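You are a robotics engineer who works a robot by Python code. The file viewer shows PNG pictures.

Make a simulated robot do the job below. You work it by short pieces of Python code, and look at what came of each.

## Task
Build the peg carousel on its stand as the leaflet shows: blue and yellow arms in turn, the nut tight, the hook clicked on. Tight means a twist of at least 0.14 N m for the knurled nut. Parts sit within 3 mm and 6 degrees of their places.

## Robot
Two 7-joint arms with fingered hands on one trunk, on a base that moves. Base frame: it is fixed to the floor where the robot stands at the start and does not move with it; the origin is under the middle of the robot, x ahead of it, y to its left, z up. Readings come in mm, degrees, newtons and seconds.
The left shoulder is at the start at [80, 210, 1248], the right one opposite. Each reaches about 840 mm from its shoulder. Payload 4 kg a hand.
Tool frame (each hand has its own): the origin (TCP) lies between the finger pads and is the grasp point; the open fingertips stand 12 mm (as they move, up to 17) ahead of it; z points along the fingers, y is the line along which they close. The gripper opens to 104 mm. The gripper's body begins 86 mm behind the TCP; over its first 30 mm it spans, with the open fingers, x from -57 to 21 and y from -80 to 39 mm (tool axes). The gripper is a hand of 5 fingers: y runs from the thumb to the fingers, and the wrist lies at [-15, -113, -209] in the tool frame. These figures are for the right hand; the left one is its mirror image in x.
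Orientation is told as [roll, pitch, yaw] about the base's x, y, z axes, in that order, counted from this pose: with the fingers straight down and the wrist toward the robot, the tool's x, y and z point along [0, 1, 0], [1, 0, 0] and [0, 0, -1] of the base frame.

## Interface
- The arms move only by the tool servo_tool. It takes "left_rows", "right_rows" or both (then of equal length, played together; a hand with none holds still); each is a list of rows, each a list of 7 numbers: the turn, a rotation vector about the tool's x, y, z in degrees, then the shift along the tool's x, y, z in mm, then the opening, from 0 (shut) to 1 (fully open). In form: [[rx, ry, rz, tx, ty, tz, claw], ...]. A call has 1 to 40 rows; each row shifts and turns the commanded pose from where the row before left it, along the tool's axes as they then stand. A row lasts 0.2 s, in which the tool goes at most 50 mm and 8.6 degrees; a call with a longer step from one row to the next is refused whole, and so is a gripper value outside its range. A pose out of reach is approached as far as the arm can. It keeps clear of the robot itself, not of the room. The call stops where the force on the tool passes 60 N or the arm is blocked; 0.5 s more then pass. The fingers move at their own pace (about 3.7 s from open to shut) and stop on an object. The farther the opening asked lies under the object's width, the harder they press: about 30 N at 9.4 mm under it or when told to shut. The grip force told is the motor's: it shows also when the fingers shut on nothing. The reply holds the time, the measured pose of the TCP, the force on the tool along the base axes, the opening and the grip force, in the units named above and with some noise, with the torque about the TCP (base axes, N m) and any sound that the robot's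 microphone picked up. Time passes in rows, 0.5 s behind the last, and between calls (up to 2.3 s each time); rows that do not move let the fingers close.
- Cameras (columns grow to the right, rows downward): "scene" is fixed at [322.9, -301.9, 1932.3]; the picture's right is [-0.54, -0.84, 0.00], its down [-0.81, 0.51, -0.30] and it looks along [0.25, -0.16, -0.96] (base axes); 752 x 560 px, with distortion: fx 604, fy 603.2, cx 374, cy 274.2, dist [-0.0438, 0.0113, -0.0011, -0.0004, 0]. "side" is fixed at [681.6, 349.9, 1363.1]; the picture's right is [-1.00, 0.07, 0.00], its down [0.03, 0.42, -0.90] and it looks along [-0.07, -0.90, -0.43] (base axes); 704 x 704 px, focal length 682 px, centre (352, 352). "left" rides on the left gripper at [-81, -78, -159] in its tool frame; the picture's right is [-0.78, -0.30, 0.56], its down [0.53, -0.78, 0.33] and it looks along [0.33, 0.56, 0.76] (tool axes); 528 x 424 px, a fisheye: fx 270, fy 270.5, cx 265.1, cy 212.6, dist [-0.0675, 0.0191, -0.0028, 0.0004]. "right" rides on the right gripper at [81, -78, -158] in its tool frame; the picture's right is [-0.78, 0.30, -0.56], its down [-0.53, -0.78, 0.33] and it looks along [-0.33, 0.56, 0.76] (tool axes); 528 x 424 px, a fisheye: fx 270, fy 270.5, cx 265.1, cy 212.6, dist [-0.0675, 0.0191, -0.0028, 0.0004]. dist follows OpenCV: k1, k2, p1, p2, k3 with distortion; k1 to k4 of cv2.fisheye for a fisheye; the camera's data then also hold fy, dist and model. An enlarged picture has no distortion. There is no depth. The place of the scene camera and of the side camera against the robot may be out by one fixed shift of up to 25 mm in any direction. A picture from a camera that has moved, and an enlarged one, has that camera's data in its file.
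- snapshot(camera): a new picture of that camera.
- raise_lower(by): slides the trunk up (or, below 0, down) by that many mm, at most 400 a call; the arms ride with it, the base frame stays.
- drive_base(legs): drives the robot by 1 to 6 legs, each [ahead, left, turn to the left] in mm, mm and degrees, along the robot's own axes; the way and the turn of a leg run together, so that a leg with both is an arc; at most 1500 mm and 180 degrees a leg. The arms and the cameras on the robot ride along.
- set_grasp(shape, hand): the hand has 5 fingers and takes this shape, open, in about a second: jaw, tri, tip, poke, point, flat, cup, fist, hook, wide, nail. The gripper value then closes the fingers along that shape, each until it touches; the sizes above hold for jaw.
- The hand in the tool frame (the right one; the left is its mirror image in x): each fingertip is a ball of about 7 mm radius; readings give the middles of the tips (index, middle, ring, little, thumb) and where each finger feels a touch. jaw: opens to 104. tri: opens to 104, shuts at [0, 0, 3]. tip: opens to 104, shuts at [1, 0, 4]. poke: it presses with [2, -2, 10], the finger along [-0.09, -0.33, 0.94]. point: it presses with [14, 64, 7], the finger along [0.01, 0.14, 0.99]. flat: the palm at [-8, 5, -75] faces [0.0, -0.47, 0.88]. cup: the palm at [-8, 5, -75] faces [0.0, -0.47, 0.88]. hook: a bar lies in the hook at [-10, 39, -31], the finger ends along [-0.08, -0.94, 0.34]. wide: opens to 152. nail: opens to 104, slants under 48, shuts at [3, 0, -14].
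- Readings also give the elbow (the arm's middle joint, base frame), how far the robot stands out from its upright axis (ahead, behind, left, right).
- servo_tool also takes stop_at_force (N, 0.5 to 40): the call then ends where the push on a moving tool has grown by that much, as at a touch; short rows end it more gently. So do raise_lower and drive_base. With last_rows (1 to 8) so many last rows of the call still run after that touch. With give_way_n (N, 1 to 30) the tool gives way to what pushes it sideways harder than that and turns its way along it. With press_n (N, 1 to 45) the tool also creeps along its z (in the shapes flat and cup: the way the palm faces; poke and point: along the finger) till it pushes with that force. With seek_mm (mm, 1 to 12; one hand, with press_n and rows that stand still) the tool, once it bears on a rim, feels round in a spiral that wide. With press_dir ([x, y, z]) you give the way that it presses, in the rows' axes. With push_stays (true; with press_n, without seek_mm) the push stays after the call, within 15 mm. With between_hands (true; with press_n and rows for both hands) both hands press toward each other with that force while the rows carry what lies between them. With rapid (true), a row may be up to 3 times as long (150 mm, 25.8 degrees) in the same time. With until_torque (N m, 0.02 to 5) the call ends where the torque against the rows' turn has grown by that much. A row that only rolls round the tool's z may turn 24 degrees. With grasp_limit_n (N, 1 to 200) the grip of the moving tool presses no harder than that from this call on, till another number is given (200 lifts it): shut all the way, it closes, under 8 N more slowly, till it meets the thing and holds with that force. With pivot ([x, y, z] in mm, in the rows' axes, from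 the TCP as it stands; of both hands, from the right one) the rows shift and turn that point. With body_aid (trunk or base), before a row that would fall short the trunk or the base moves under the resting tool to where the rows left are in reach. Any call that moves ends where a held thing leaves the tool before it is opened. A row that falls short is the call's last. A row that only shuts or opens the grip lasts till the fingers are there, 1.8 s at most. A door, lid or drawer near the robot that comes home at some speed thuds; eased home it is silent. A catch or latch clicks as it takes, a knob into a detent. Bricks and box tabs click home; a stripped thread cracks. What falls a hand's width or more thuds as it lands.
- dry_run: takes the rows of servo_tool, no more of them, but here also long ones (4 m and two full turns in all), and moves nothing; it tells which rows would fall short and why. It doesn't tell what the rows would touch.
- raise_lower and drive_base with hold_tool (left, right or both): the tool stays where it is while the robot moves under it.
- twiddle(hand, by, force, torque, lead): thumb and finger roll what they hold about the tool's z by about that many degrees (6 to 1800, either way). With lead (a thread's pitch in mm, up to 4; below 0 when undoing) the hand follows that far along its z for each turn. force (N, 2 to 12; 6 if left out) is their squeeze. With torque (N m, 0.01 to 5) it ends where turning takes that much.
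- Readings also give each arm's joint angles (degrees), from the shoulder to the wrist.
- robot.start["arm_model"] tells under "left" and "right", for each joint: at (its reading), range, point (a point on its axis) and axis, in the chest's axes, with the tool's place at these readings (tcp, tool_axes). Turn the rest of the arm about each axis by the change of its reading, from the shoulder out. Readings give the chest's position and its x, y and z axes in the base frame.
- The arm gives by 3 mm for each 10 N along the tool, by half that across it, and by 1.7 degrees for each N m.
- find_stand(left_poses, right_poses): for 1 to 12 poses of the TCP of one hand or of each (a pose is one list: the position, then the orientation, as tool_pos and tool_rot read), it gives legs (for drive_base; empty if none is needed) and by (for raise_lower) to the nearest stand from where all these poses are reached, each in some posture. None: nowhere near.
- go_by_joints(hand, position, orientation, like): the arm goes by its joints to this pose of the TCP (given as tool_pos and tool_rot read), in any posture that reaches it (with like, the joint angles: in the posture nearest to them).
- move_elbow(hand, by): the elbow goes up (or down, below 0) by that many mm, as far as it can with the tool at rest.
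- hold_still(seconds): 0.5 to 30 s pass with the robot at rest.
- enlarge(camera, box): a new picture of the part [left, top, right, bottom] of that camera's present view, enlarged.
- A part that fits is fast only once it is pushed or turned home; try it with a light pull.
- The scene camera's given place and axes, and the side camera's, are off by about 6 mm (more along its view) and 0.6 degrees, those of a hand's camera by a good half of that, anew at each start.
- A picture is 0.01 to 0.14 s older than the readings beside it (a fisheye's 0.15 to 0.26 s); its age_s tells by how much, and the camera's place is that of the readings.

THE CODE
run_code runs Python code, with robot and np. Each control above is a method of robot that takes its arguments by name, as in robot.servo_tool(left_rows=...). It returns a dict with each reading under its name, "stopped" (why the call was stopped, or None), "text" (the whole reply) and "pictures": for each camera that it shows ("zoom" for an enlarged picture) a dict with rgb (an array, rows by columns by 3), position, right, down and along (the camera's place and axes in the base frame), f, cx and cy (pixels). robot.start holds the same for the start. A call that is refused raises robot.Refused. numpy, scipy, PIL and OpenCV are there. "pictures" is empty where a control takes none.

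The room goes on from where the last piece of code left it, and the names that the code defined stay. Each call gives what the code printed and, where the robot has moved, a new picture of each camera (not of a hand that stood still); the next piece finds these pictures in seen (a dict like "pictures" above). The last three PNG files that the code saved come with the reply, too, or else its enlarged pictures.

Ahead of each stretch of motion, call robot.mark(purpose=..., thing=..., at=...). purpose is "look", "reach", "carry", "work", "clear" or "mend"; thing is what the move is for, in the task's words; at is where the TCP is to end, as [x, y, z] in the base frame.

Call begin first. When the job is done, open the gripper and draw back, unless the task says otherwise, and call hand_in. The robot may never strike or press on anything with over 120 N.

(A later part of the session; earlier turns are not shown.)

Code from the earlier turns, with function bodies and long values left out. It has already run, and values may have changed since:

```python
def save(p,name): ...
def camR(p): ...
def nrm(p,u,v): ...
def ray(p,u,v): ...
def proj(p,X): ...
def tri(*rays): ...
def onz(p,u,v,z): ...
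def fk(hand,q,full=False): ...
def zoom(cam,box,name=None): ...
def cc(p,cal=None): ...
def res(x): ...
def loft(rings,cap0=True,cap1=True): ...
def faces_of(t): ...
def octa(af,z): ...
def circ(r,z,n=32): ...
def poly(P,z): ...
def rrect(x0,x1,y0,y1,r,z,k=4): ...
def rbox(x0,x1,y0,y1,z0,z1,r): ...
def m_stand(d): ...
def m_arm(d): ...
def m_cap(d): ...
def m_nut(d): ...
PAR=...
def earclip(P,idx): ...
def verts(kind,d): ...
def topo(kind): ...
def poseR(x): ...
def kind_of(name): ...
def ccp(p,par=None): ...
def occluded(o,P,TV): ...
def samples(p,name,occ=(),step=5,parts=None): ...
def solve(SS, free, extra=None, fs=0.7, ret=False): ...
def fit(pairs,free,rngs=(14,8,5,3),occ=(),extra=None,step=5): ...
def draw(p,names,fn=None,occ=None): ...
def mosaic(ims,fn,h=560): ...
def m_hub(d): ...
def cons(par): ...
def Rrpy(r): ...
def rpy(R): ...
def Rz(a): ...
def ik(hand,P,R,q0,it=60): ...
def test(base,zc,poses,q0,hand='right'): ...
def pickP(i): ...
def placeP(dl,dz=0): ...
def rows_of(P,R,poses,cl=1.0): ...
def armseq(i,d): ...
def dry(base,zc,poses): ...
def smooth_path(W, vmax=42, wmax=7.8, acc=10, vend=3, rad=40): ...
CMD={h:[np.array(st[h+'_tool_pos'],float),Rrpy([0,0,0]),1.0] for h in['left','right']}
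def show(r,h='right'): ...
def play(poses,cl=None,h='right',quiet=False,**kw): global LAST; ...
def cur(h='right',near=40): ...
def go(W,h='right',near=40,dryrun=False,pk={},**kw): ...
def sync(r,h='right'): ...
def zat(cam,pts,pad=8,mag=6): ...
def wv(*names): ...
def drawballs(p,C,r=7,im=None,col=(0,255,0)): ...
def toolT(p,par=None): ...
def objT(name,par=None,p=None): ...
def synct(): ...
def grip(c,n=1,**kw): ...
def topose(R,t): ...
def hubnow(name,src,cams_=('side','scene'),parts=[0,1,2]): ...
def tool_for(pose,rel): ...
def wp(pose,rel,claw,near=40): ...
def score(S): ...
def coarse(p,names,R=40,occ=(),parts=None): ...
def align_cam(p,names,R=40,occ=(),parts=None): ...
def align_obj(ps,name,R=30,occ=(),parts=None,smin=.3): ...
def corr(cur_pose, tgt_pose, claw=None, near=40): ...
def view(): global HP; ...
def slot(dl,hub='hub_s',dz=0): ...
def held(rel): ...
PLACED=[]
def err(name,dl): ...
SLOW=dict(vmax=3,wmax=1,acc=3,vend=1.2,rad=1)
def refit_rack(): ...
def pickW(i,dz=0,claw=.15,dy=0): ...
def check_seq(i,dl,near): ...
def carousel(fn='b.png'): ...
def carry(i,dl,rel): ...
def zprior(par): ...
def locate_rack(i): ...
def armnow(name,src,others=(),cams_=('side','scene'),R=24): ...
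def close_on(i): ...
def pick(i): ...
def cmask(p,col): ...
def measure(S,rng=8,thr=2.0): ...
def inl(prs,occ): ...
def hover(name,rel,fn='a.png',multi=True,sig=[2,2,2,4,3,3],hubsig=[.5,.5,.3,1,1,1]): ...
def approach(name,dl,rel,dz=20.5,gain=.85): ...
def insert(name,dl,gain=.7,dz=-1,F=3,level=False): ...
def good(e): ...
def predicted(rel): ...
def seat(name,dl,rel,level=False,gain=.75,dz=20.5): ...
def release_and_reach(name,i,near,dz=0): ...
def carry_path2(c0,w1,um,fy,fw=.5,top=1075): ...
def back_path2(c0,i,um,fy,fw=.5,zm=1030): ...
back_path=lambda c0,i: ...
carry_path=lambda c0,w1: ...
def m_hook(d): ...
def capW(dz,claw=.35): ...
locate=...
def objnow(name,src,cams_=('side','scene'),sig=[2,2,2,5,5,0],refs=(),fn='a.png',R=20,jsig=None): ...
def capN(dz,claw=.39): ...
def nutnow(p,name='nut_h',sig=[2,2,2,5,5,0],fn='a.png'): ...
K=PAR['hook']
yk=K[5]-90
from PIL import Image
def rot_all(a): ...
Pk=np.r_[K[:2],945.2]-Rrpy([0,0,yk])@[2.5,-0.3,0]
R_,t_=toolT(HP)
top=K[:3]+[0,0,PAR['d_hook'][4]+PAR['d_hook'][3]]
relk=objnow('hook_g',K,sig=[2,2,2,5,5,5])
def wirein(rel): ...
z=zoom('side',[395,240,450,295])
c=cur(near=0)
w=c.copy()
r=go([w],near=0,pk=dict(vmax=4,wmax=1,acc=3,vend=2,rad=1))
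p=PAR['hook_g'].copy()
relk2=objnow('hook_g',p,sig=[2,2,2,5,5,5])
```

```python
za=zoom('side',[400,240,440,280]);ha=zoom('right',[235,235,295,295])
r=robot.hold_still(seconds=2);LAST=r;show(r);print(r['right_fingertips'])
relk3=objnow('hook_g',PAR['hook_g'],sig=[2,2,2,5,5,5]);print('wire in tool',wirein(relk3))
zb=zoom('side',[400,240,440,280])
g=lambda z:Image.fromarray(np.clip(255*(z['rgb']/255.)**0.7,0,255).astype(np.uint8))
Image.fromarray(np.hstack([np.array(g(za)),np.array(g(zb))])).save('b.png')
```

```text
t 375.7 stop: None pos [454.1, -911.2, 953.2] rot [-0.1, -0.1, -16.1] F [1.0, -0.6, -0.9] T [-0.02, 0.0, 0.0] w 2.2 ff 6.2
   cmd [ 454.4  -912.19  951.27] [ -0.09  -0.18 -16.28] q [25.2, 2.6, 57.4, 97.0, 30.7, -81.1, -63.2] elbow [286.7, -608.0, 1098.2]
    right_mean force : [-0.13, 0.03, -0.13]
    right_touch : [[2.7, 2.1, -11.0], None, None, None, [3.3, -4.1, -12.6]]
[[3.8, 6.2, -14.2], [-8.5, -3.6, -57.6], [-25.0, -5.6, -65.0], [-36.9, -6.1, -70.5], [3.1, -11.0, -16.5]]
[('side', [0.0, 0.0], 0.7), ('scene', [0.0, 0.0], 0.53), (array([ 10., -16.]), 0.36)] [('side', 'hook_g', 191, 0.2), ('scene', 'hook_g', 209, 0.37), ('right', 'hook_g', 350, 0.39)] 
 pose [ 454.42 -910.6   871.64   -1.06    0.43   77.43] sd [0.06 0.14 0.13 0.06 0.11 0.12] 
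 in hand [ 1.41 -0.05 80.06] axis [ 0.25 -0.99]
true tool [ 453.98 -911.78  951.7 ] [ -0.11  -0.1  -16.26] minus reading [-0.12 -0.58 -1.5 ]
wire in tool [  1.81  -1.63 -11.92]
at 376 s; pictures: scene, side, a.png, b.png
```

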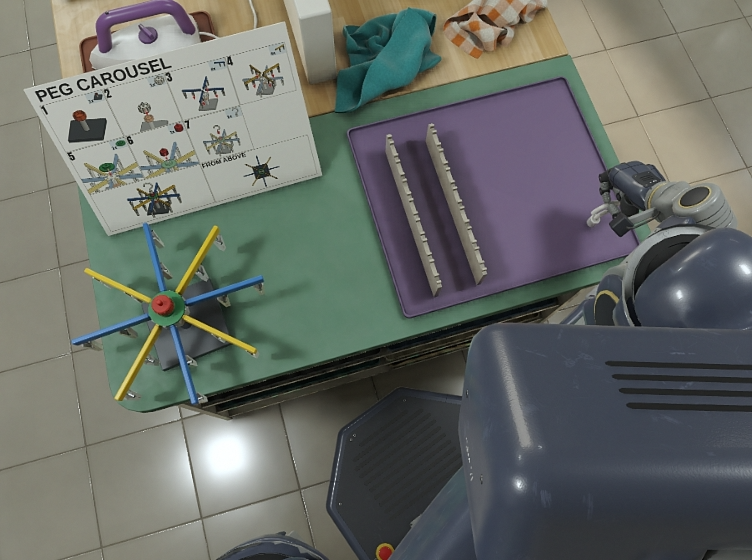

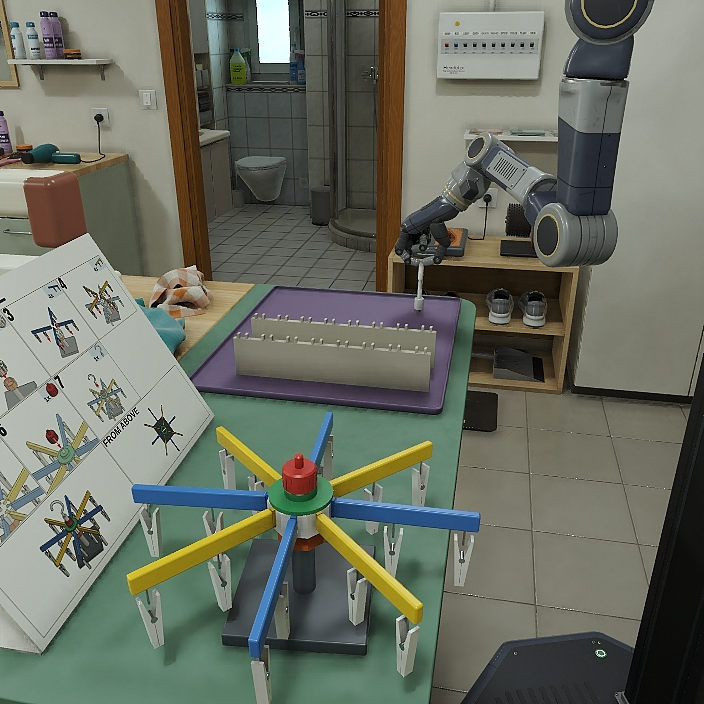

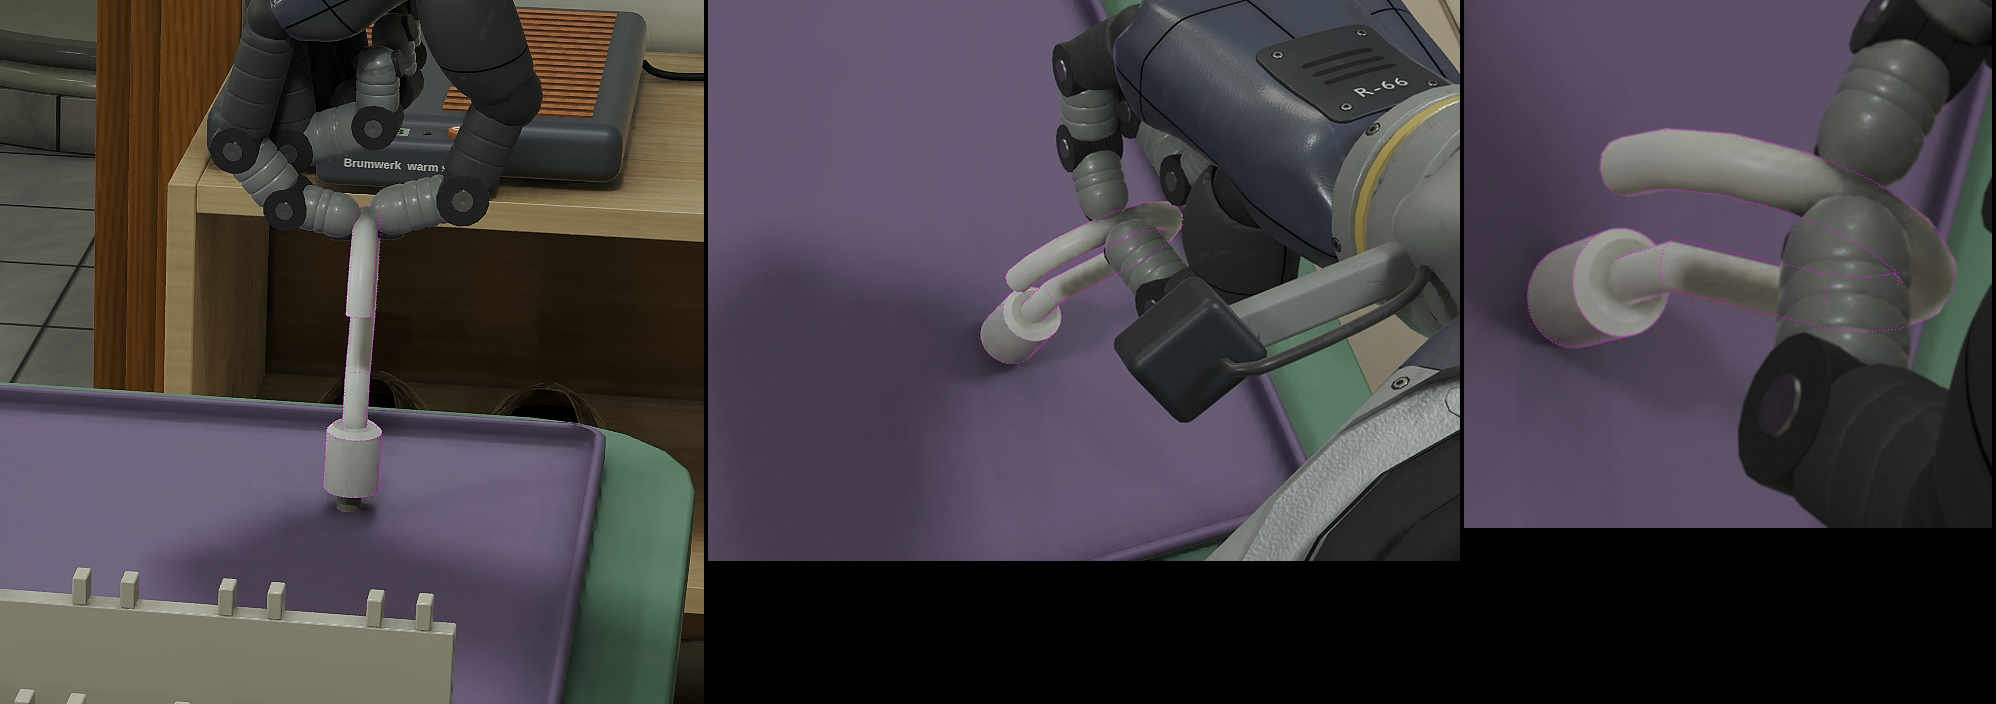

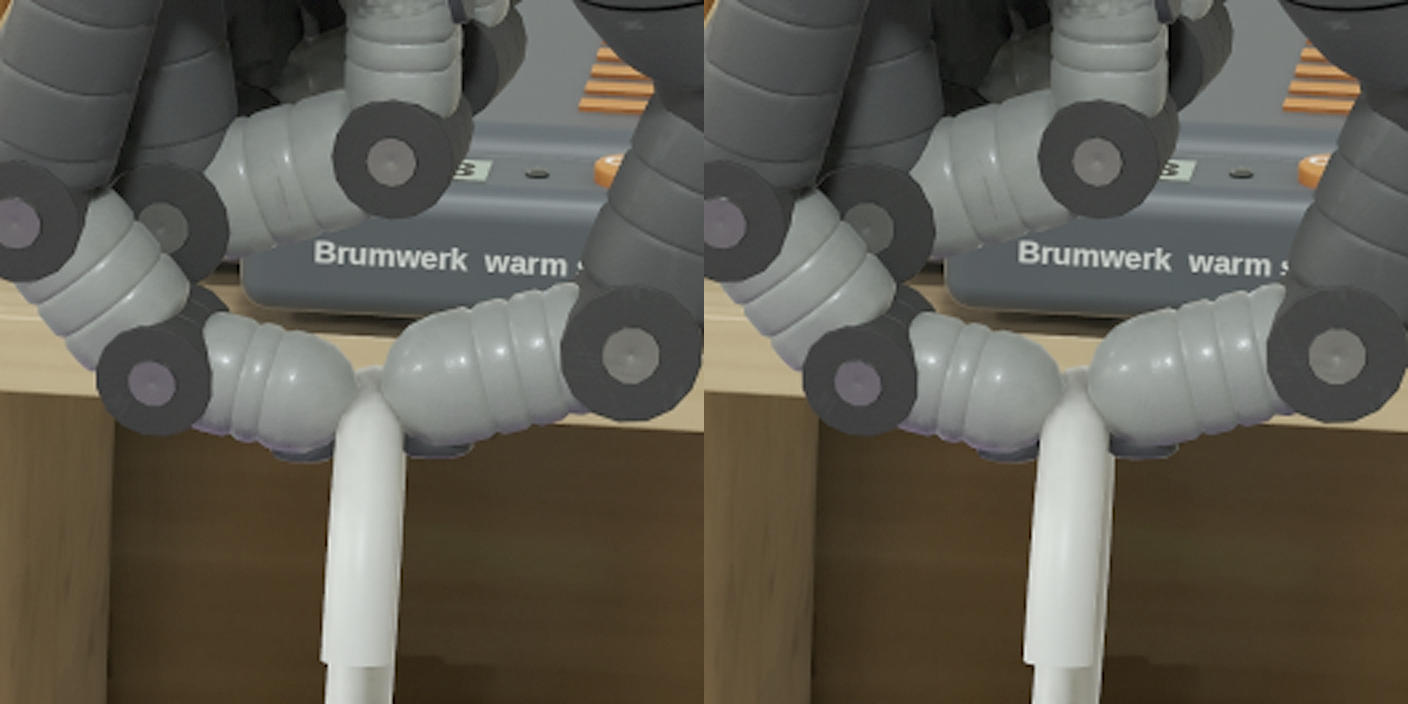

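```python
PAR['nut_s']=PAR['nut_h'].copy();ps=[zat(k,wv('nut_s','cap_s')) for k in ('side','scene')]
o=fit([(p,n) for p in ps for n in ('nut_s','cap_s')],{'nut_s':(None,[1,1,1,2,2,0]),'cap_s':(None,[1,1,1,2,2,0])},rngs=(6,4,3),step=4,occ=['nut_s','cap_s']);print(PAR['nut_s'],PAR['cap_s'],o[1])
NS=PAR['nut_s'];ztop=NS[2]+PAR['d_nut'][1];zst=ztop+PAR['d_nut'][3];print(ztop,zst)
tg=np.r_[NS[:2],zst+9,0,0,79];w=wp(tg,relk3,0.0,near=0);print(w)
CMD['right'][1]=Rrpy(LAST['right_tool_rot'])
c=cur(near=0)
W=[np.r_[c[:2],1020,c[3:]],np.r_[485,-835,1085,c[3:]],np.r_[625,-500,1138,w[3:]],np.r_[w[0]-5,w[1]-35,1138,w[3:]],w]
pk=dict(vmax=33,wmax=5,acc=4.5,vend=3,rad=35)
if go(W,near=0,dryrun=True,pk=pk):
    r=go(W,near=0,pk=pk);p=held(relk3);print(p)
    relk4=objnow('hook_h',p,sig=[3,3,3,6,6,6],refs=['nut_s','cap_s']);print('wire in tool',wirein(relk4))
```

```text
[ 687.05 -174.25  995.27   -0.37   -0.06   54.62] [ 686.49 -174.22  983.98    0.15    0.05    0.  ] [('side', 'nut_s', 303, 0.38), ('side', 'cap_s', 338, 0.21), ('scene', 'nut_s', 202, 0.53), ('scene', 'cap_s', 156, 0.19)]
1014.7883434118941 1027.1204952421074
[ 687.98 -176.32 1116.16    0.25    0.99  -14.69    0.  ]
34 rows: every row is in reach
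t 383.6 stop: None pos [685.8, -176.1, 1119.8] rot [0.7, 1.2, -14.4] F [0.5, 0.0, -0.3] T [0.0, -0.04, -0.02] w 2.6 ff 5.6
   cmd [ 687.98 -176.32 1116.16] [  0.25   0.99 -14.69] q [-52.6, 61.8, -0.6, 42.8, -32.9, -90.4, 66.9] elbow [421.1, -405.7, 1236.9]
    right_touch : [[3.1, 2.2, -10.3], None, None, None, [2.5, -4.8, -13.0]]
    right joints allow a turn about the tool's z of : [20.0, -130.0]
[ 686.62 -174.26 1040.98    0.19   -0.46   79.28]
[('side', [6.0, -2.0], 0.42), ('scene', [4.0, 0.0], 0.18), (array([2., 8.]), 0.34)] [('side', 'hook_h', 408, 0.58), ('scene', 'hook_h', 118, 1.16), ('right', 'hook_h', 297, 0.77), ('right', 'nut_s', 146, 0.74), ('right', 'cap_s', 353, 0.28)] 
 pose [ 685.1  -174.79 1040.93    1.43   -0.04   80.2 ] sd [0.03 0.08 0.06 0.04 0.07 0.08] 
 in hand [-0.22 -2.44 80.03] axis [1.02 0.31]
true tool [ 688.7  -176.86 1120.89] [  0.95   1.11 -14.45] minus reading [ 2.9  -0.76  1.09]
wire in tool [  1.42  -1.94 -11.95]
at 384 s; pictures: scene, right, side, a.png
```

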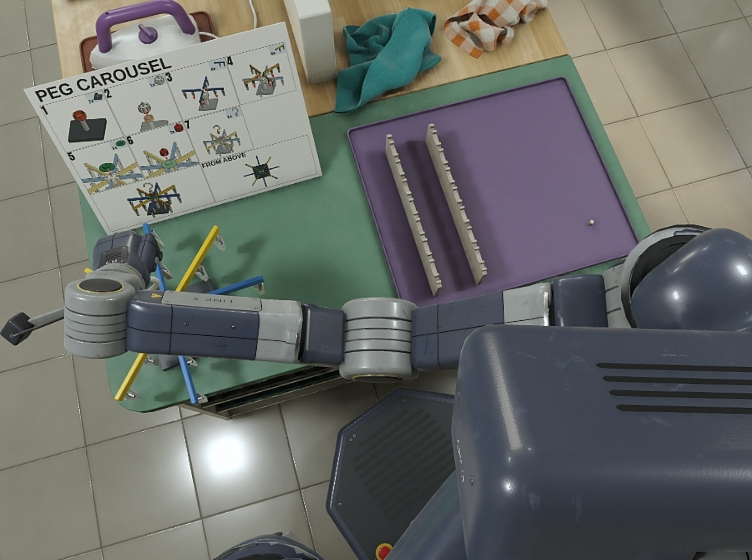

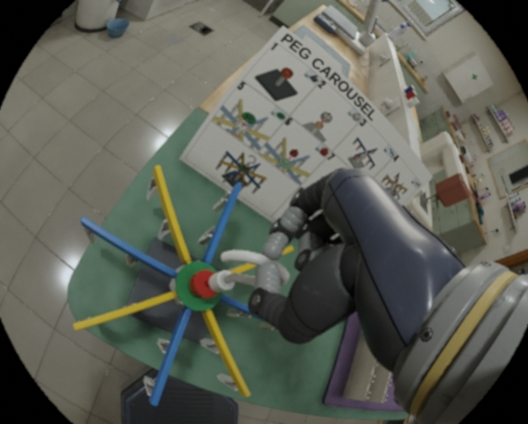

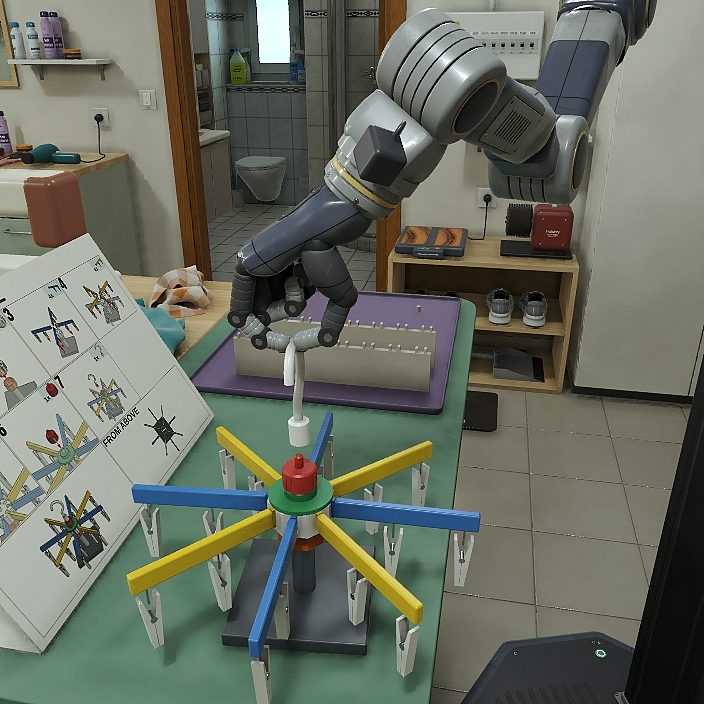

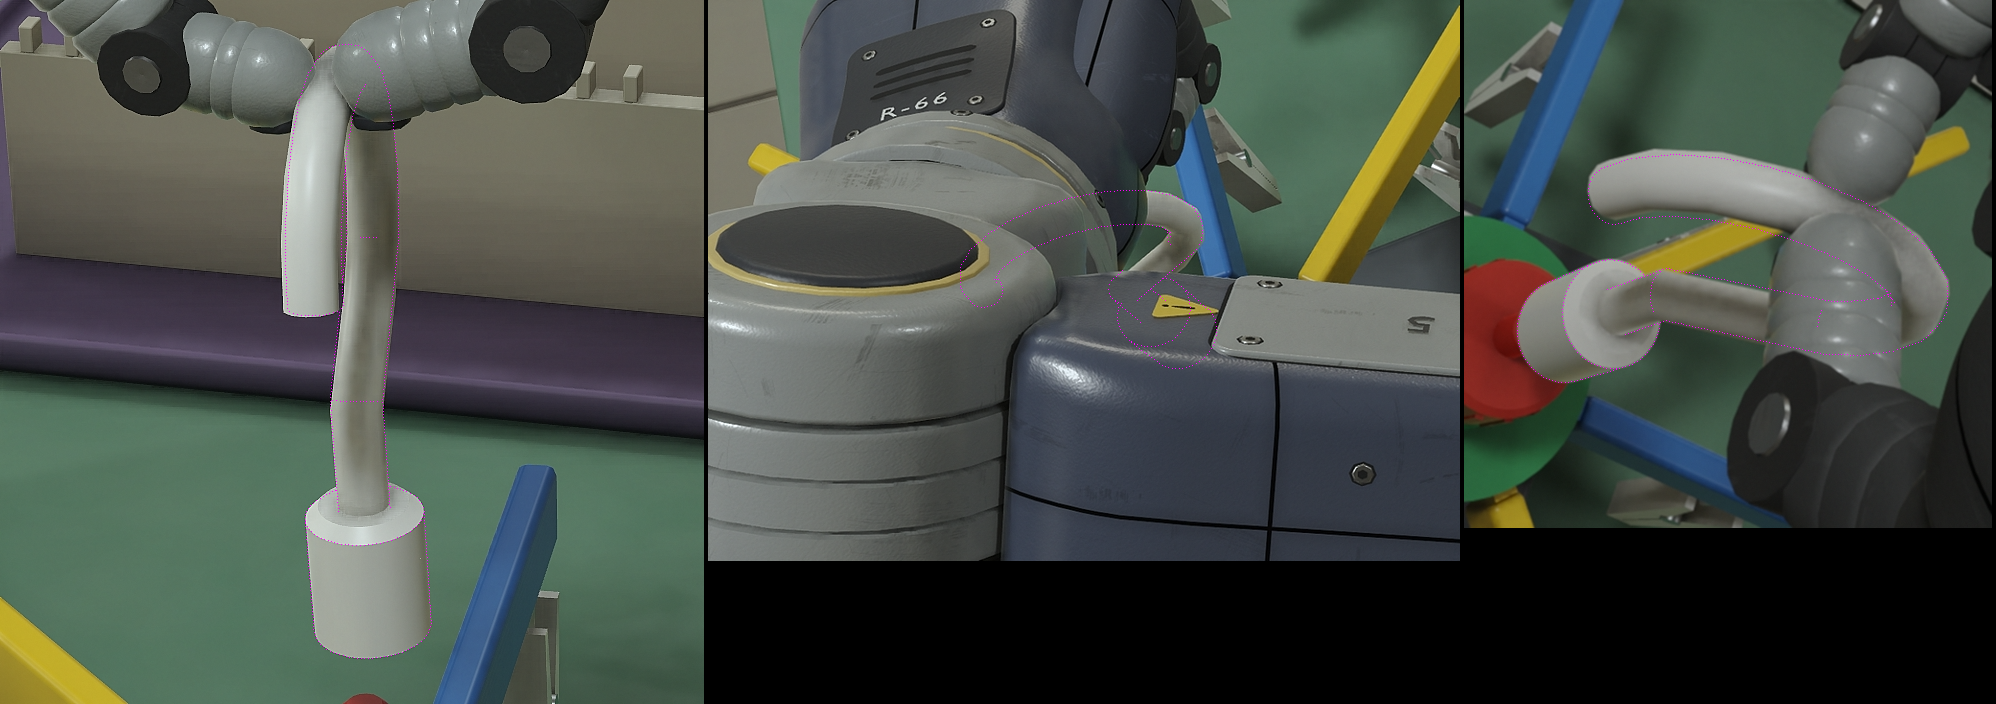

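```python
SX=np.array([686.98,-174.15])
def hooknow(p,name='hook_h',fn='a.png'):
    PAR[name]=np.array(p,float);view();ps=[zat('side',wv(name,'nut_s')),zat('right',wv(name))]
    align_obj(ps[:1],name,20,smin=.3);align_cam(ps[-1],[name],30)
    pr=[(zat('right',wv('cap_s')),'cap_s')]+[(HP,n) for n in PLACED]
    o=fit([(q,name) for q in ps]+pr,{name:(None,[3,3,3,6,6,6]),HP['jit']:HP['jp']},rngs=(12,8,5,3,3,2),step=4,occ=['nut_s'])
    R_,t_=toolT(HP);rel=(R_.T@poseR(PAR[name]),R_.T@(PAR[name][:3]-t_))
    print(o[1][:3],'\n pose',PAR[name],'off axis',PAR[name][:2]-SX,'above nut',PAR[name][2]-ztop,'\n top off axis',(PAR[name][:3]+poseR(PAR[name])@[0,0,92])[:2]-SX,'\n in hand',rel[1],np.degrees(rel[0][:2,2]),'wire',wirein(rel));synct()
    mosaic([draw(q,[name]) for q in ps],fn);return rel
relk4=hooknow(PAR['hook_h'])
tg=np.r_[SX,zst+3.0,0,0,PAR['hook_h'][5]]
w=corr(PAR['hook_h'],tg,0.0,near=0);print(w)
r=go([w],near=0,pk=SLOW)
relk5=hooknow(tg)
```

```text
[('side', 'hook_h', 288, 0.33), ('right', 'hook_h', 323, 0.31), ('right', 'cap_s', 336, 0.29)] 
 pose [ 685.08 -174.48 1041.19    1.62    0.29   79.58] off axis [-1.9  -0.33] above nut 26.40009335587581 
 top off axis [ 0.73 -0.34] 
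 in hand [ 0.01 -2.57 79.46] [1.25 0.56] wire [  2.02  -1.68 -12.51]
true tool [ 688.66 -176.63 1120.58] [  0.85   1.03 -14.4 ] minus reading [ 2.86 -0.53  0.78]
[ 688.29 -176.29 1109.58    1.25   -0.56  -14.4     0.  ]
t 384.9 stop: None pos [686.8, -176.1, 1108.7] rot [0.7, -0.4, -14.4] F [-0.4, 0.1, -0.2] T [0.02, 0.0, 0.02] w 2.6 ff 6.3
   cmd [ 688.29 -176.29 1109.58] [  1.25  -0.56 -14.4 ] q [-52.9, 60.4, -1.4, 42.6, -33.9, -89.2, 68.3] elbow [411.7, -410.5, 1229.3]
    right_touch : [[3.0, 2.0, -11.5], None, None, None, [3.1, -4.7, -12.9]]
    right joints allow a turn about the tool's z of : [20.0, -130.0]
[('side', 'hook_h', 320, 0.27), ('right', 'hook_h', 333, 0.4), ('right', 'cap_s', 341, 0.28)] 
 pose [ 686.3  -176.58 1030.34    0.21    0.68   79.46] off axis [-0.68 -2.43] above nut 15.551923014436284 
 top off axis [-0.14 -1.42] 
 in hand [-0.26 -2.42 80.18] [1.23 0.62] wire [  1.72  -1.43 -11.79]
true tool [ 687.91 -177.5  1110.53] [  0.54  -0.45 -14.33] minus reading [ 1.11 -1.4   1.83]
at 385 s; pictures: scene, right, side, a.png
```

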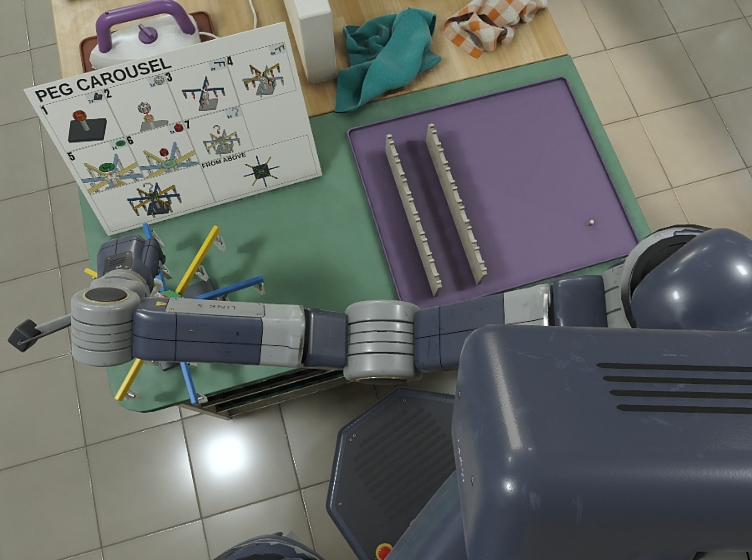

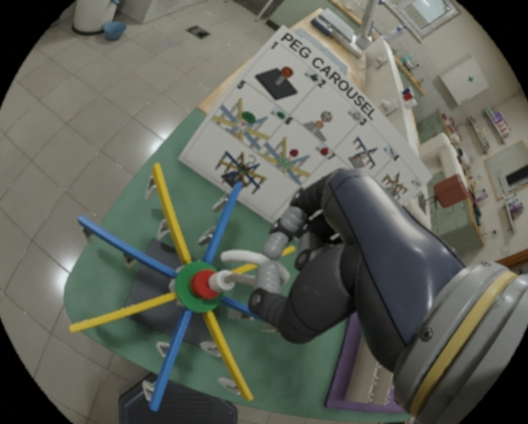

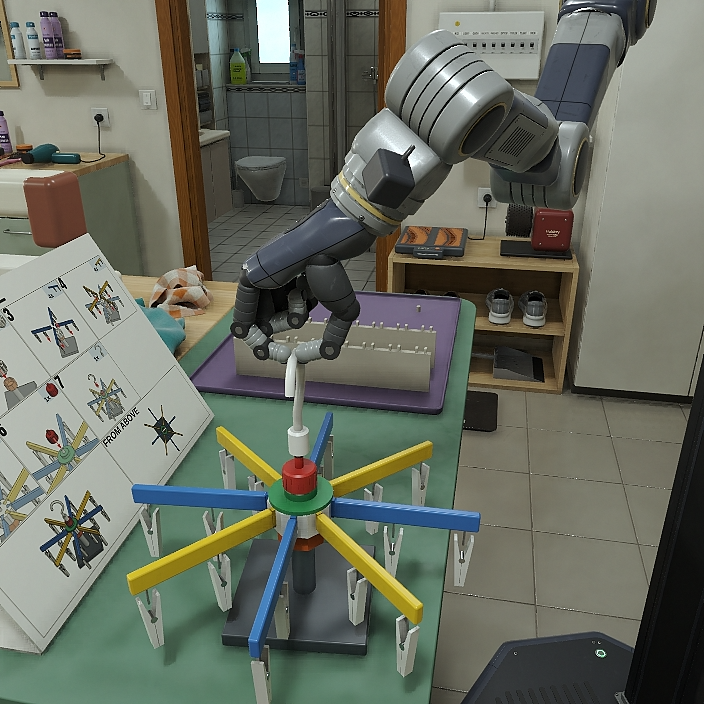

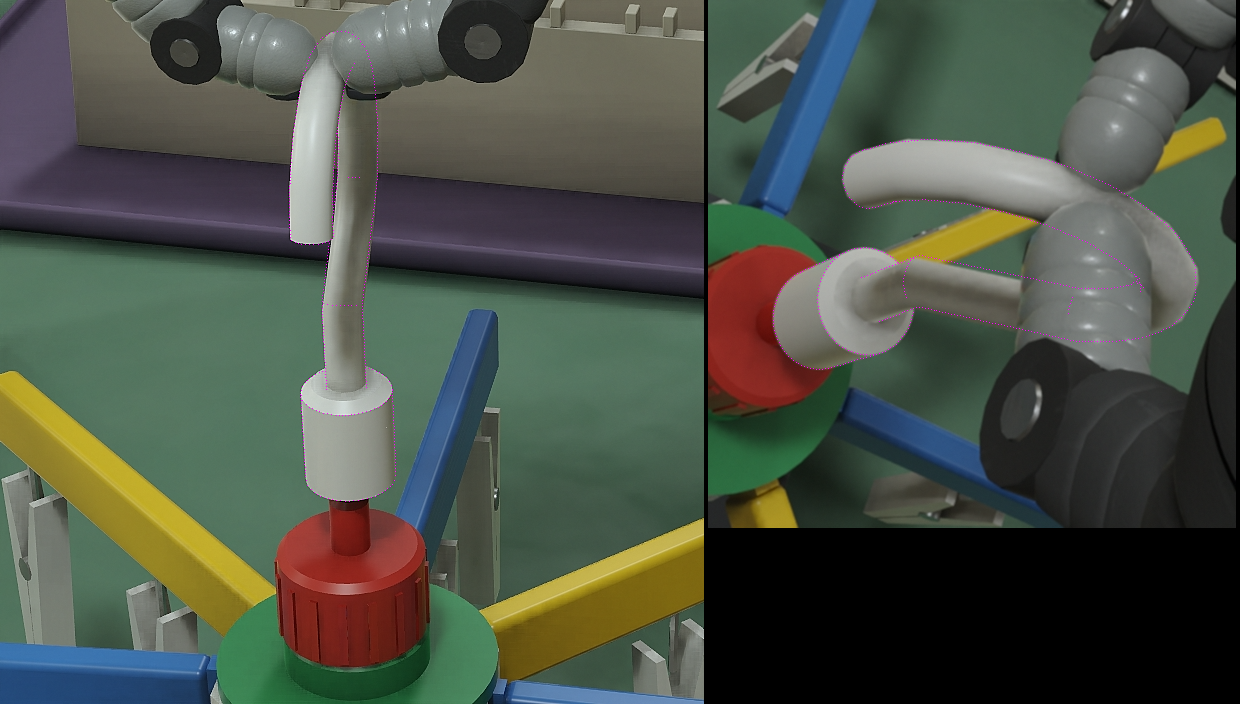

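```python
P,R,_=CMD['right'];d=np.array([0.5,1.8,-1.9])
r=play([(P+d*0.6,R),(P+d,R)],0.0)
p=PAR['hook_h'].copy();p[:3]+=d
relk6=hooknow(p)
```

```text
t 385.8 stop: None pos [685.9, -174.8, 1105.5] rot [0.9, -0.5, -14.4] F [-0.5, 0.0, -1.1] T [0.01, -0.02, 0.04] w 2.6 ff 5.7
   cmd [ 688.41 -175.7  1108.63] [  0.54  -0.45 -14.33] q [-53.0, 60.5, -1.4, 42.1, -33.9, -88.6, 68.9] elbow [412.9, -407.6, 1228.3]
    right_touch : [[2.6, 1.6, -10.9], None, None, None, [2.9, -5.4, -13.4]]
    right joints allow a turn about the tool's z of : [20.0, -130.0]
[('side', 'hook_h', 335, 0.38), ('right', 'hook_h', 329, 0.59), ('right', 'cap_s', 352, 0.24)] 
 pose [ 687.05 -174.41 1027.32    0.3     0.33   79.49] off axis [ 0.07 -0.26] above nut 12.526955140960695 
 top off axis [0.65 0.18] 
 in hand [-0.42 -2.28 80.6 ] [1.27 0.68] wire [  1.62  -1.19 -11.37]
true tool [ 688.51 -175.68 1107.93] [  0.92  -0.4  -14.41] minus reading [ 2.61 -0.88  2.43]
at 386 s; pictures: scene, side, a.png
```

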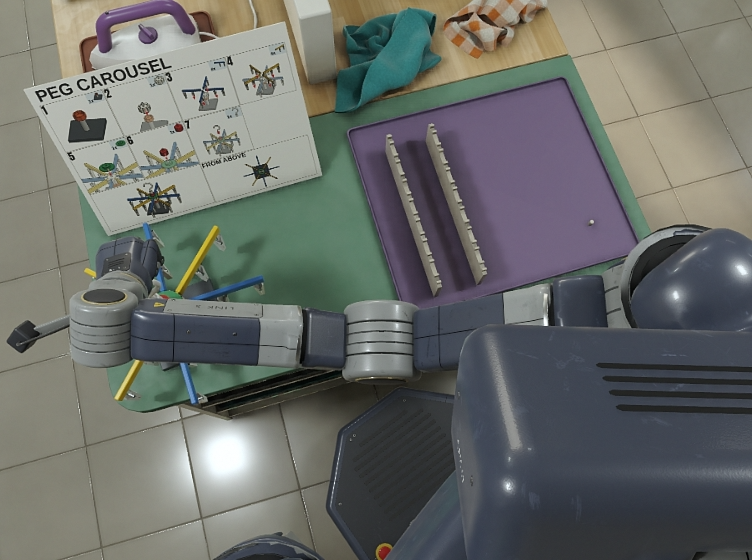

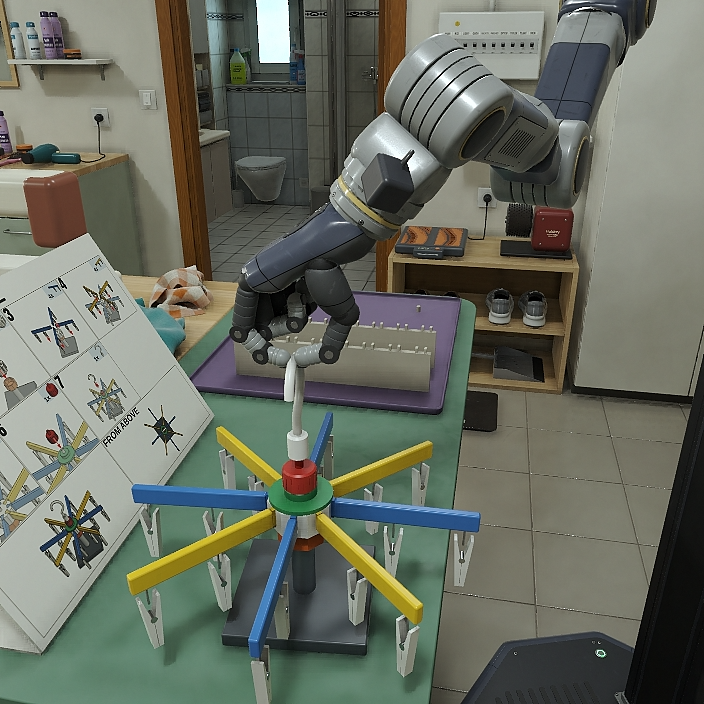

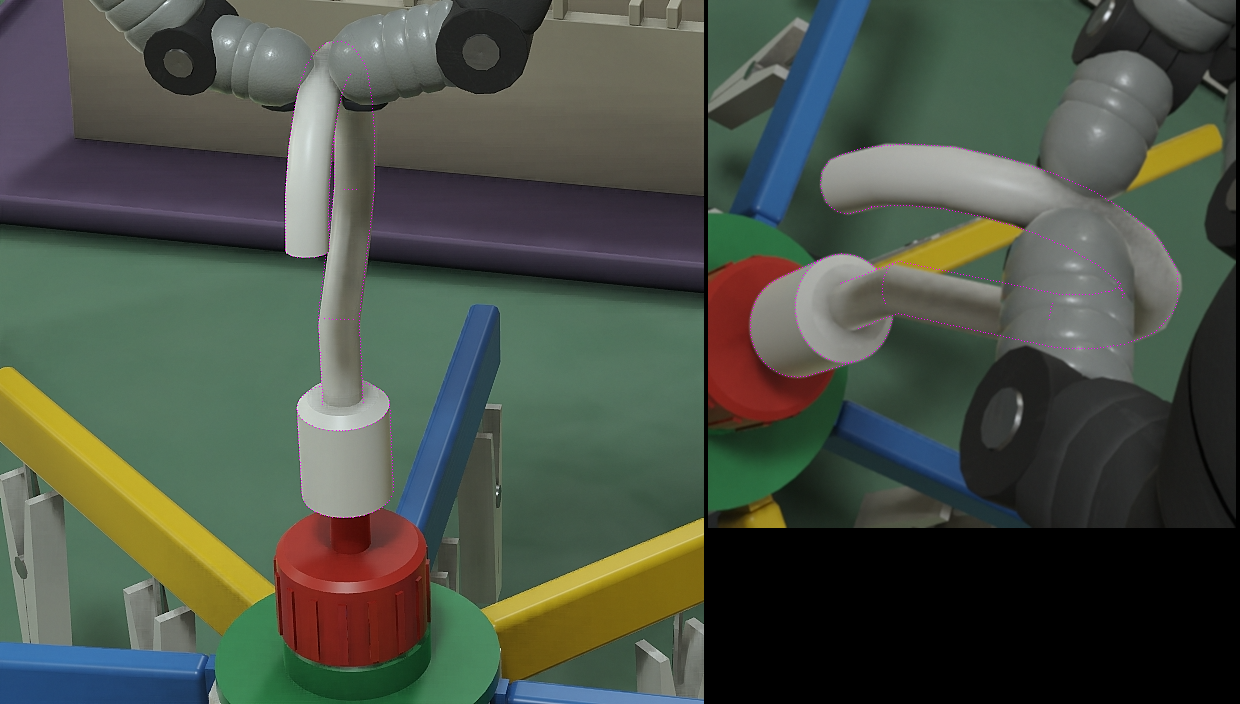

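```python
P,R,_=CMD['right']
r=play([(P+[-0.3,0,-z],R) for z in np.arange(1.3,13.1,1.3)],0.0,stop_at_force=3);print({k:v for k,v in r.items() if 'hear' in k or 'sound' in k})
p=PAR['hook_h'].copy();p[2]=LAST['right_tool_pos'][2]+1.8-80.3
relk7=hooknow(p)
```

```text
t 388.1 stop: None pos [687.6, -175.0, 1095.0] rot [1.0, -0.5, -14.4] F [0.5, 0.0, 2.9] T [0.01, -0.01, -0.01] w 3.0 ff 6.5
   cmd [ 688.21 -175.68 1094.93] [  0.92  -0.4  -14.41] q [-52.9, 59.6, -1.4, 41.4, -33.9, -87.1, 69.8] elbow [415.4, -415.2, 1228.7]
    right_touch : [[4.1, 1.9, -12.3], None, None, None, [3.7, -5.7, -12.8]]
    right joints allow a turn about the tool's z of : [20.0, -130.0]
{}
[('side', 'hook_h', 354, 0.3), ('right', 'hook_h', 326, 0.35), ('right', 'cap_s', 365, 0.26)] 
 pose [ 687.18 -174.45 1016.57    0.23    0.16   79.36] off axis [ 0.2 -0.3] above nut 1.7853952713571744 
 top off axis [ 0.61 -0.11] 
 in hand [-0.17 -2.61 79.84] [1.21 0.72] wire [  1.77  -1.46 -12.13]
true tool [ 688.72 -176.15 1096.42] [  1.03  -0.5  -14.43] minus reading [ 1.12 -1.15  1.42]
at 388 s; pictures: scene, right, side, a.png
```

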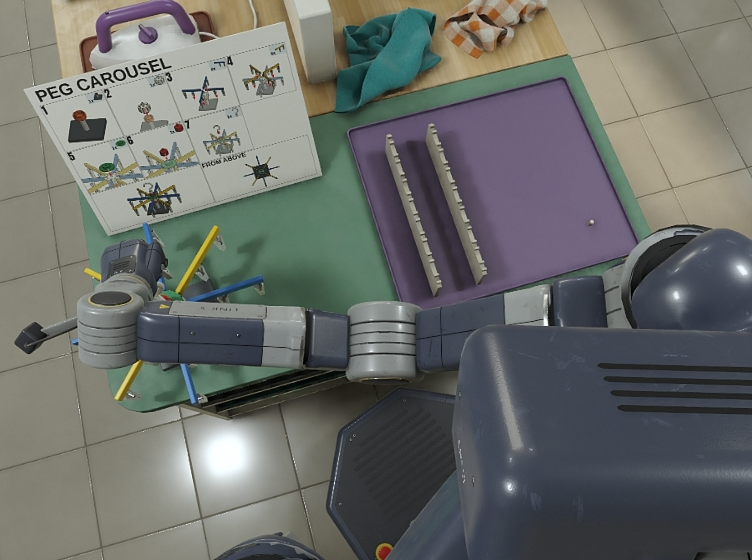

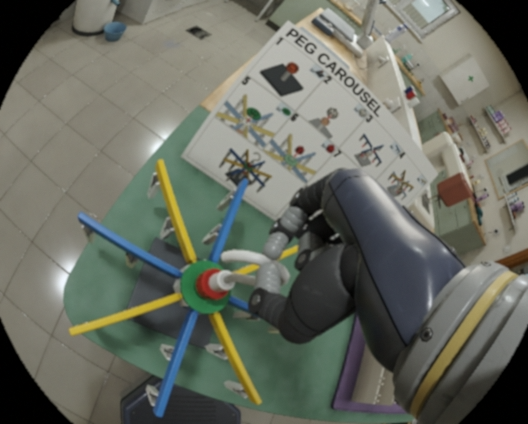

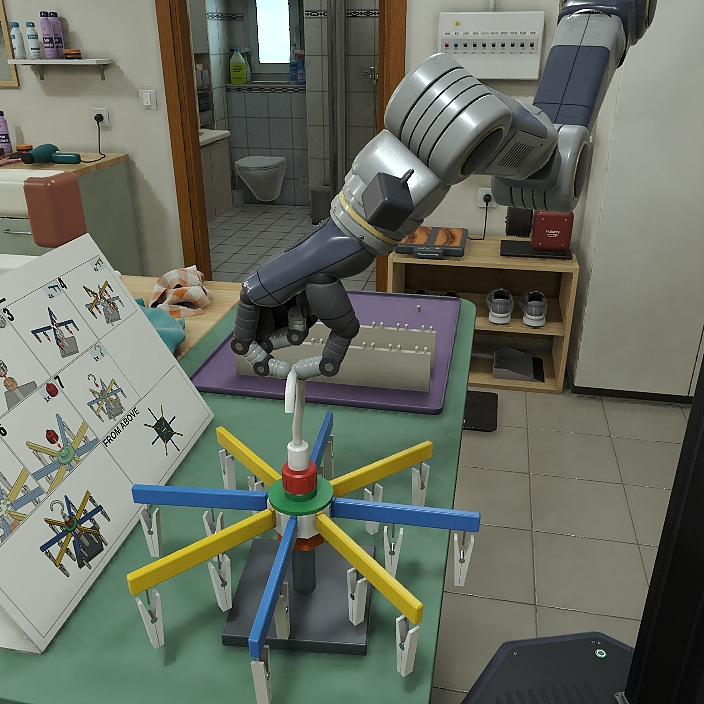

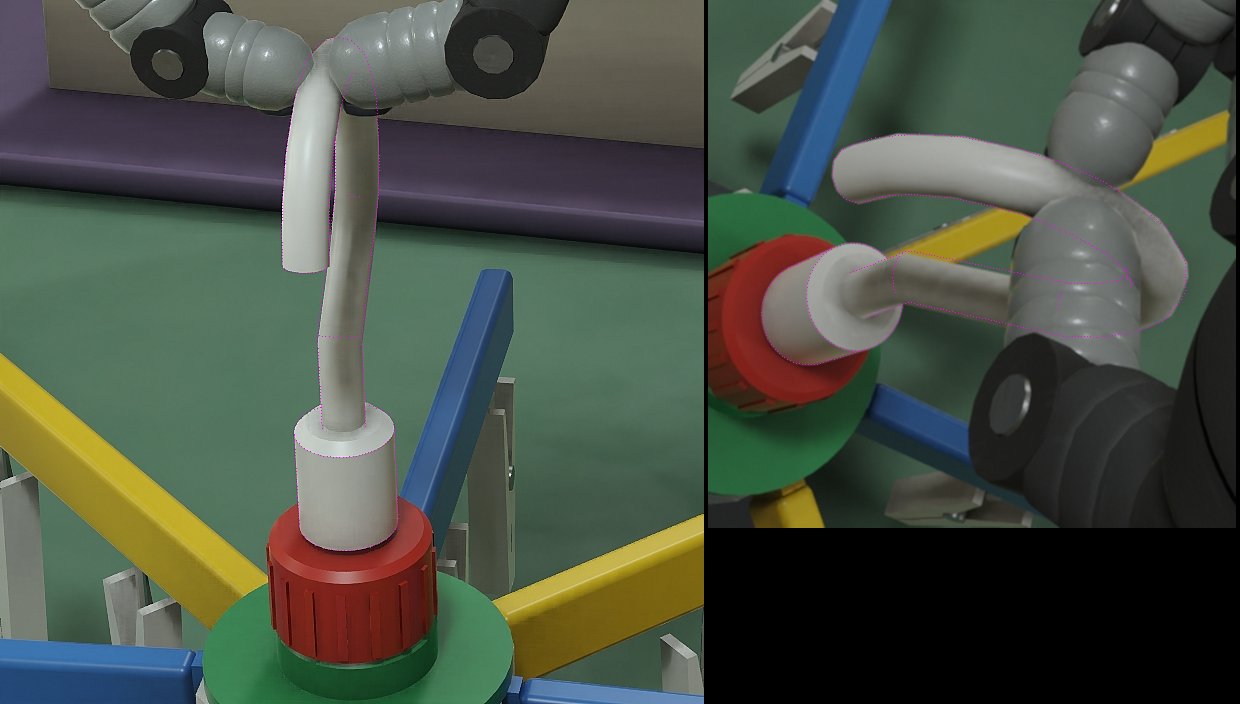

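```python
robot.mark(purpose='work',thing='hook',at=[688.5,-176,1094])
P,R,_=CMD['right']
zs=[0.2,0.4,0.7,1.2,1.9,2.7,3.5,4.3,5.1,5.9]
r=play([(P+[-0.2,0,-z],R) for z in zs],0.0,stop_at_force=16,grasp_limit_n=20);print('\n'.join(l for l in r['text'].split('\n') if not l.startswith('left')))
p=PAR['hook_h'].copy();p[2]-=1.2
relk8=hooknow(p)
```

```text
t 390.2 stop: None pos [687.2, -173.8, 1093.2] rot [1.2, -0.8, -14.4] F [0.8, -0.8, 7.5] T [0.02, 0.04, 0.01] w 2.7 ff 20.2
   cmd [ 688.52 -176.15 1090.52] [  1.03  -0.5  -14.43] q [-53.0, 59.7, -1.5, 40.8, -33.9, -86.5, 70.3] elbow [415.4, -415.2, 1228.7]
    right_touch : [[2.7, 2.3, -12.7], None, None, None, [3.5, -5.4, -13.3]]
    right joints allow a turn about the tool's z of : [20.0, -130.0]
    heard : snap
time: 390.2
right_tool_pos: [687.2, -173.8, 1093.2]
right_tool_rot: [1.2, -0.8, -14.4]
right_contact_force: [0.8, -0.8, 7.5]
right_torque: [0.02, 0.04, 0.01]
right_grip_width: 2.7
right_finger_force: 20.2
right_shape: nail
right_fingertips: [[4.2, 5.7, -14.3], [-9.3, -2.3, -59.0], [-25.3, -5.0, -66.0], [-37.4, -6.4, -70.6], [3.6, -9.7, -16.3]]
right_touch: [[2.7, 2.3, -12.7], -, -, -, [3.5, -5.4, -13.3]]
right_joint angles: [-53.0, 59.7, -1.5, 40.8, -33.9, -86.5, 70.3]
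right_elbow: [415.4, -415.2, 1228.7]
right joints allow a turn about the tool's z of: [20.0, -130.0]
trunk travel left (down, up): [-772.0, 68.0]
robot x, y, heading: [182.1, -416.4, 3.6]
stands out: [570.0, 270.0, 671.0, 298.0]
chest position: [182.6, -413.6, 1396.0]
chest axes: [[0.9979, 0.0645, -0.0009], [-0.0645, 0.9979, -0.0018], [0.0008, 0.0018, 1.0]]
heard: snap
[('side', 'hook_h', 209, 0.18), ('right', 'hook_h', 205, 0.3), ('right', 'cap_s', 364, 0.29)] 
 pose [ 687.08 -174.11 1015.18    0.09    0.34   78.04] off axis [0.1  0.04] above nut 0.3951207869059772 
 top off axis [0.36 0.55] 
 in hand [-0.93 -2.21 79.3 ] [1.68 0.62] wire [  1.76  -1.22 -12.66]
true tool [ 688.27 -175.36 1094.5 ] [  1.33  -0.54 -14.48] minus reading [ 1.07 -1.56  1.3 ]
at 390 s; pictures: scene, side, a.png
```

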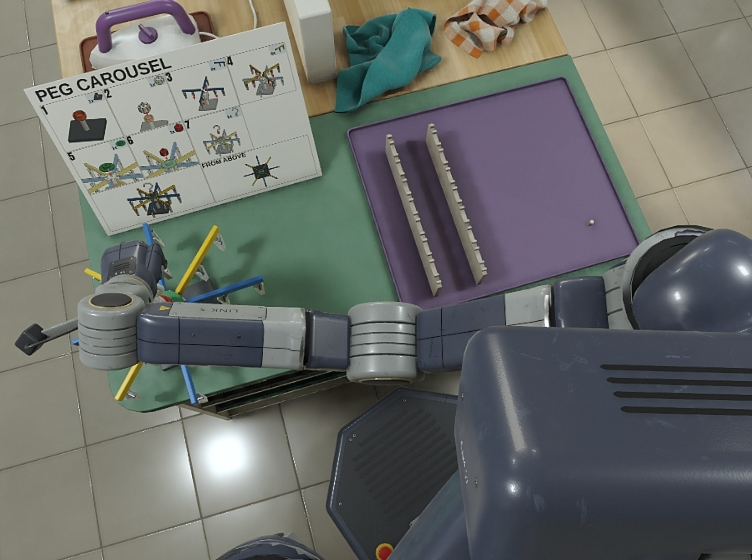

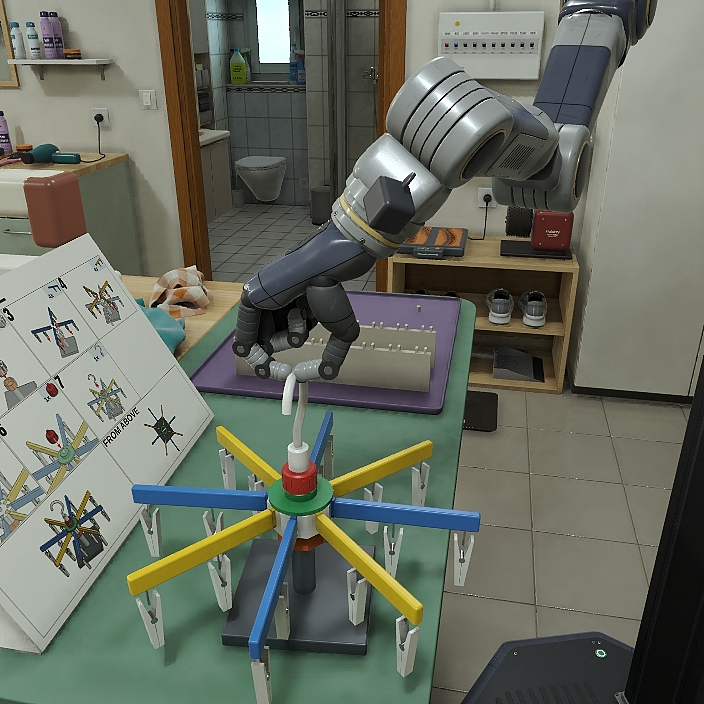

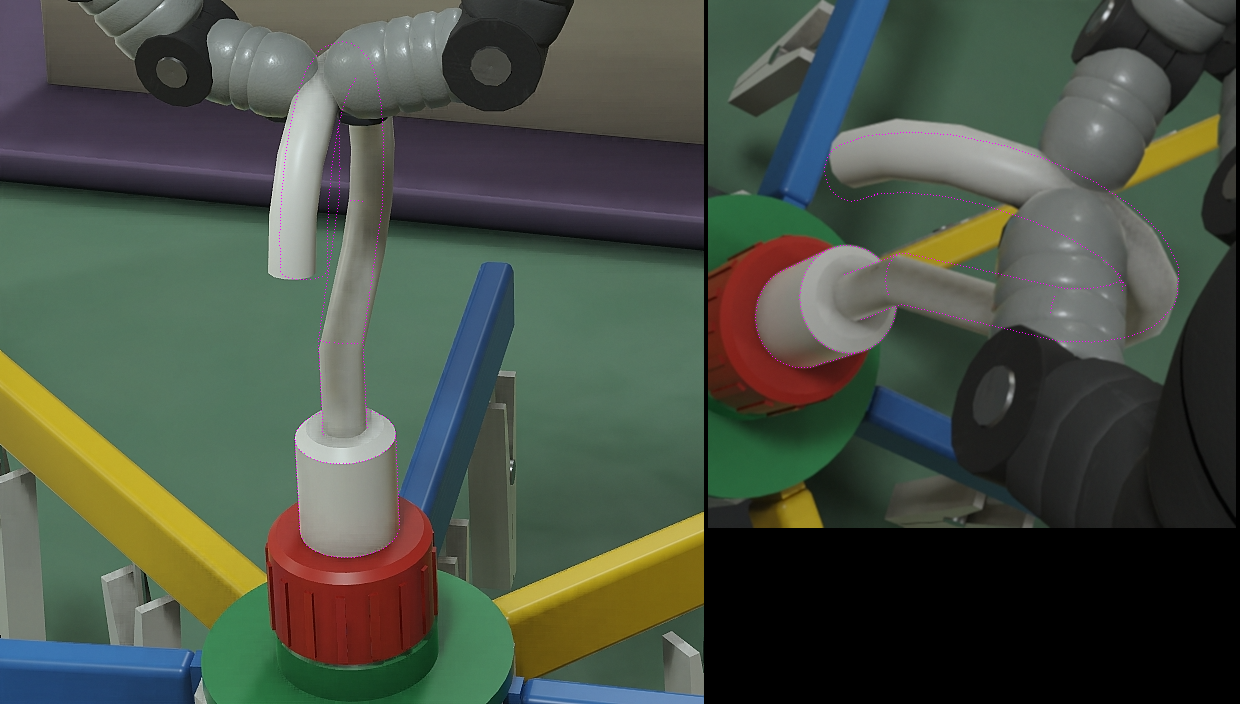

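```python
p=PAR['hook_h'].copy();p[5]=71.5
relk8=hooknow(p)
z1=zoom('scene',[120,172,190,228]);z2=zoom('scene',[232,145,292,195]);z3=zoom('side',[30,480,120,585])
mosaic([Image.fromarray(z['rgb']) for z in (z1,z2,z3)],'b.png') if not isinstance(draw(z1,[]),np.ndarray) else mosaic([z['rgb'] for z in (z1,z2,z3)],'b.png')
```

```text
[('side', 'hook_h', 341, 0.31), ('right', 'hook_h', 322, 0.33), ('right', 'cap_s', 370, 0.3)] 
 pose [ 687.06 -174.09 1015.25    0.04    0.51   73.16] off axis [0.08 0.06] above nut 0.45670284346249446 
 top off axis [0.37 0.83] 
 in hand [-0.89 -2.25 79.09] [1.85 0.65] wire [  2.08  -1.21 -12.86]
true tool [ 688.21 -175.39 1094.35] [  1.34  -0.59 -14.47] minus reading [ 1.01 -1.59  1.15]
at 390 s; pictures: a.png
```

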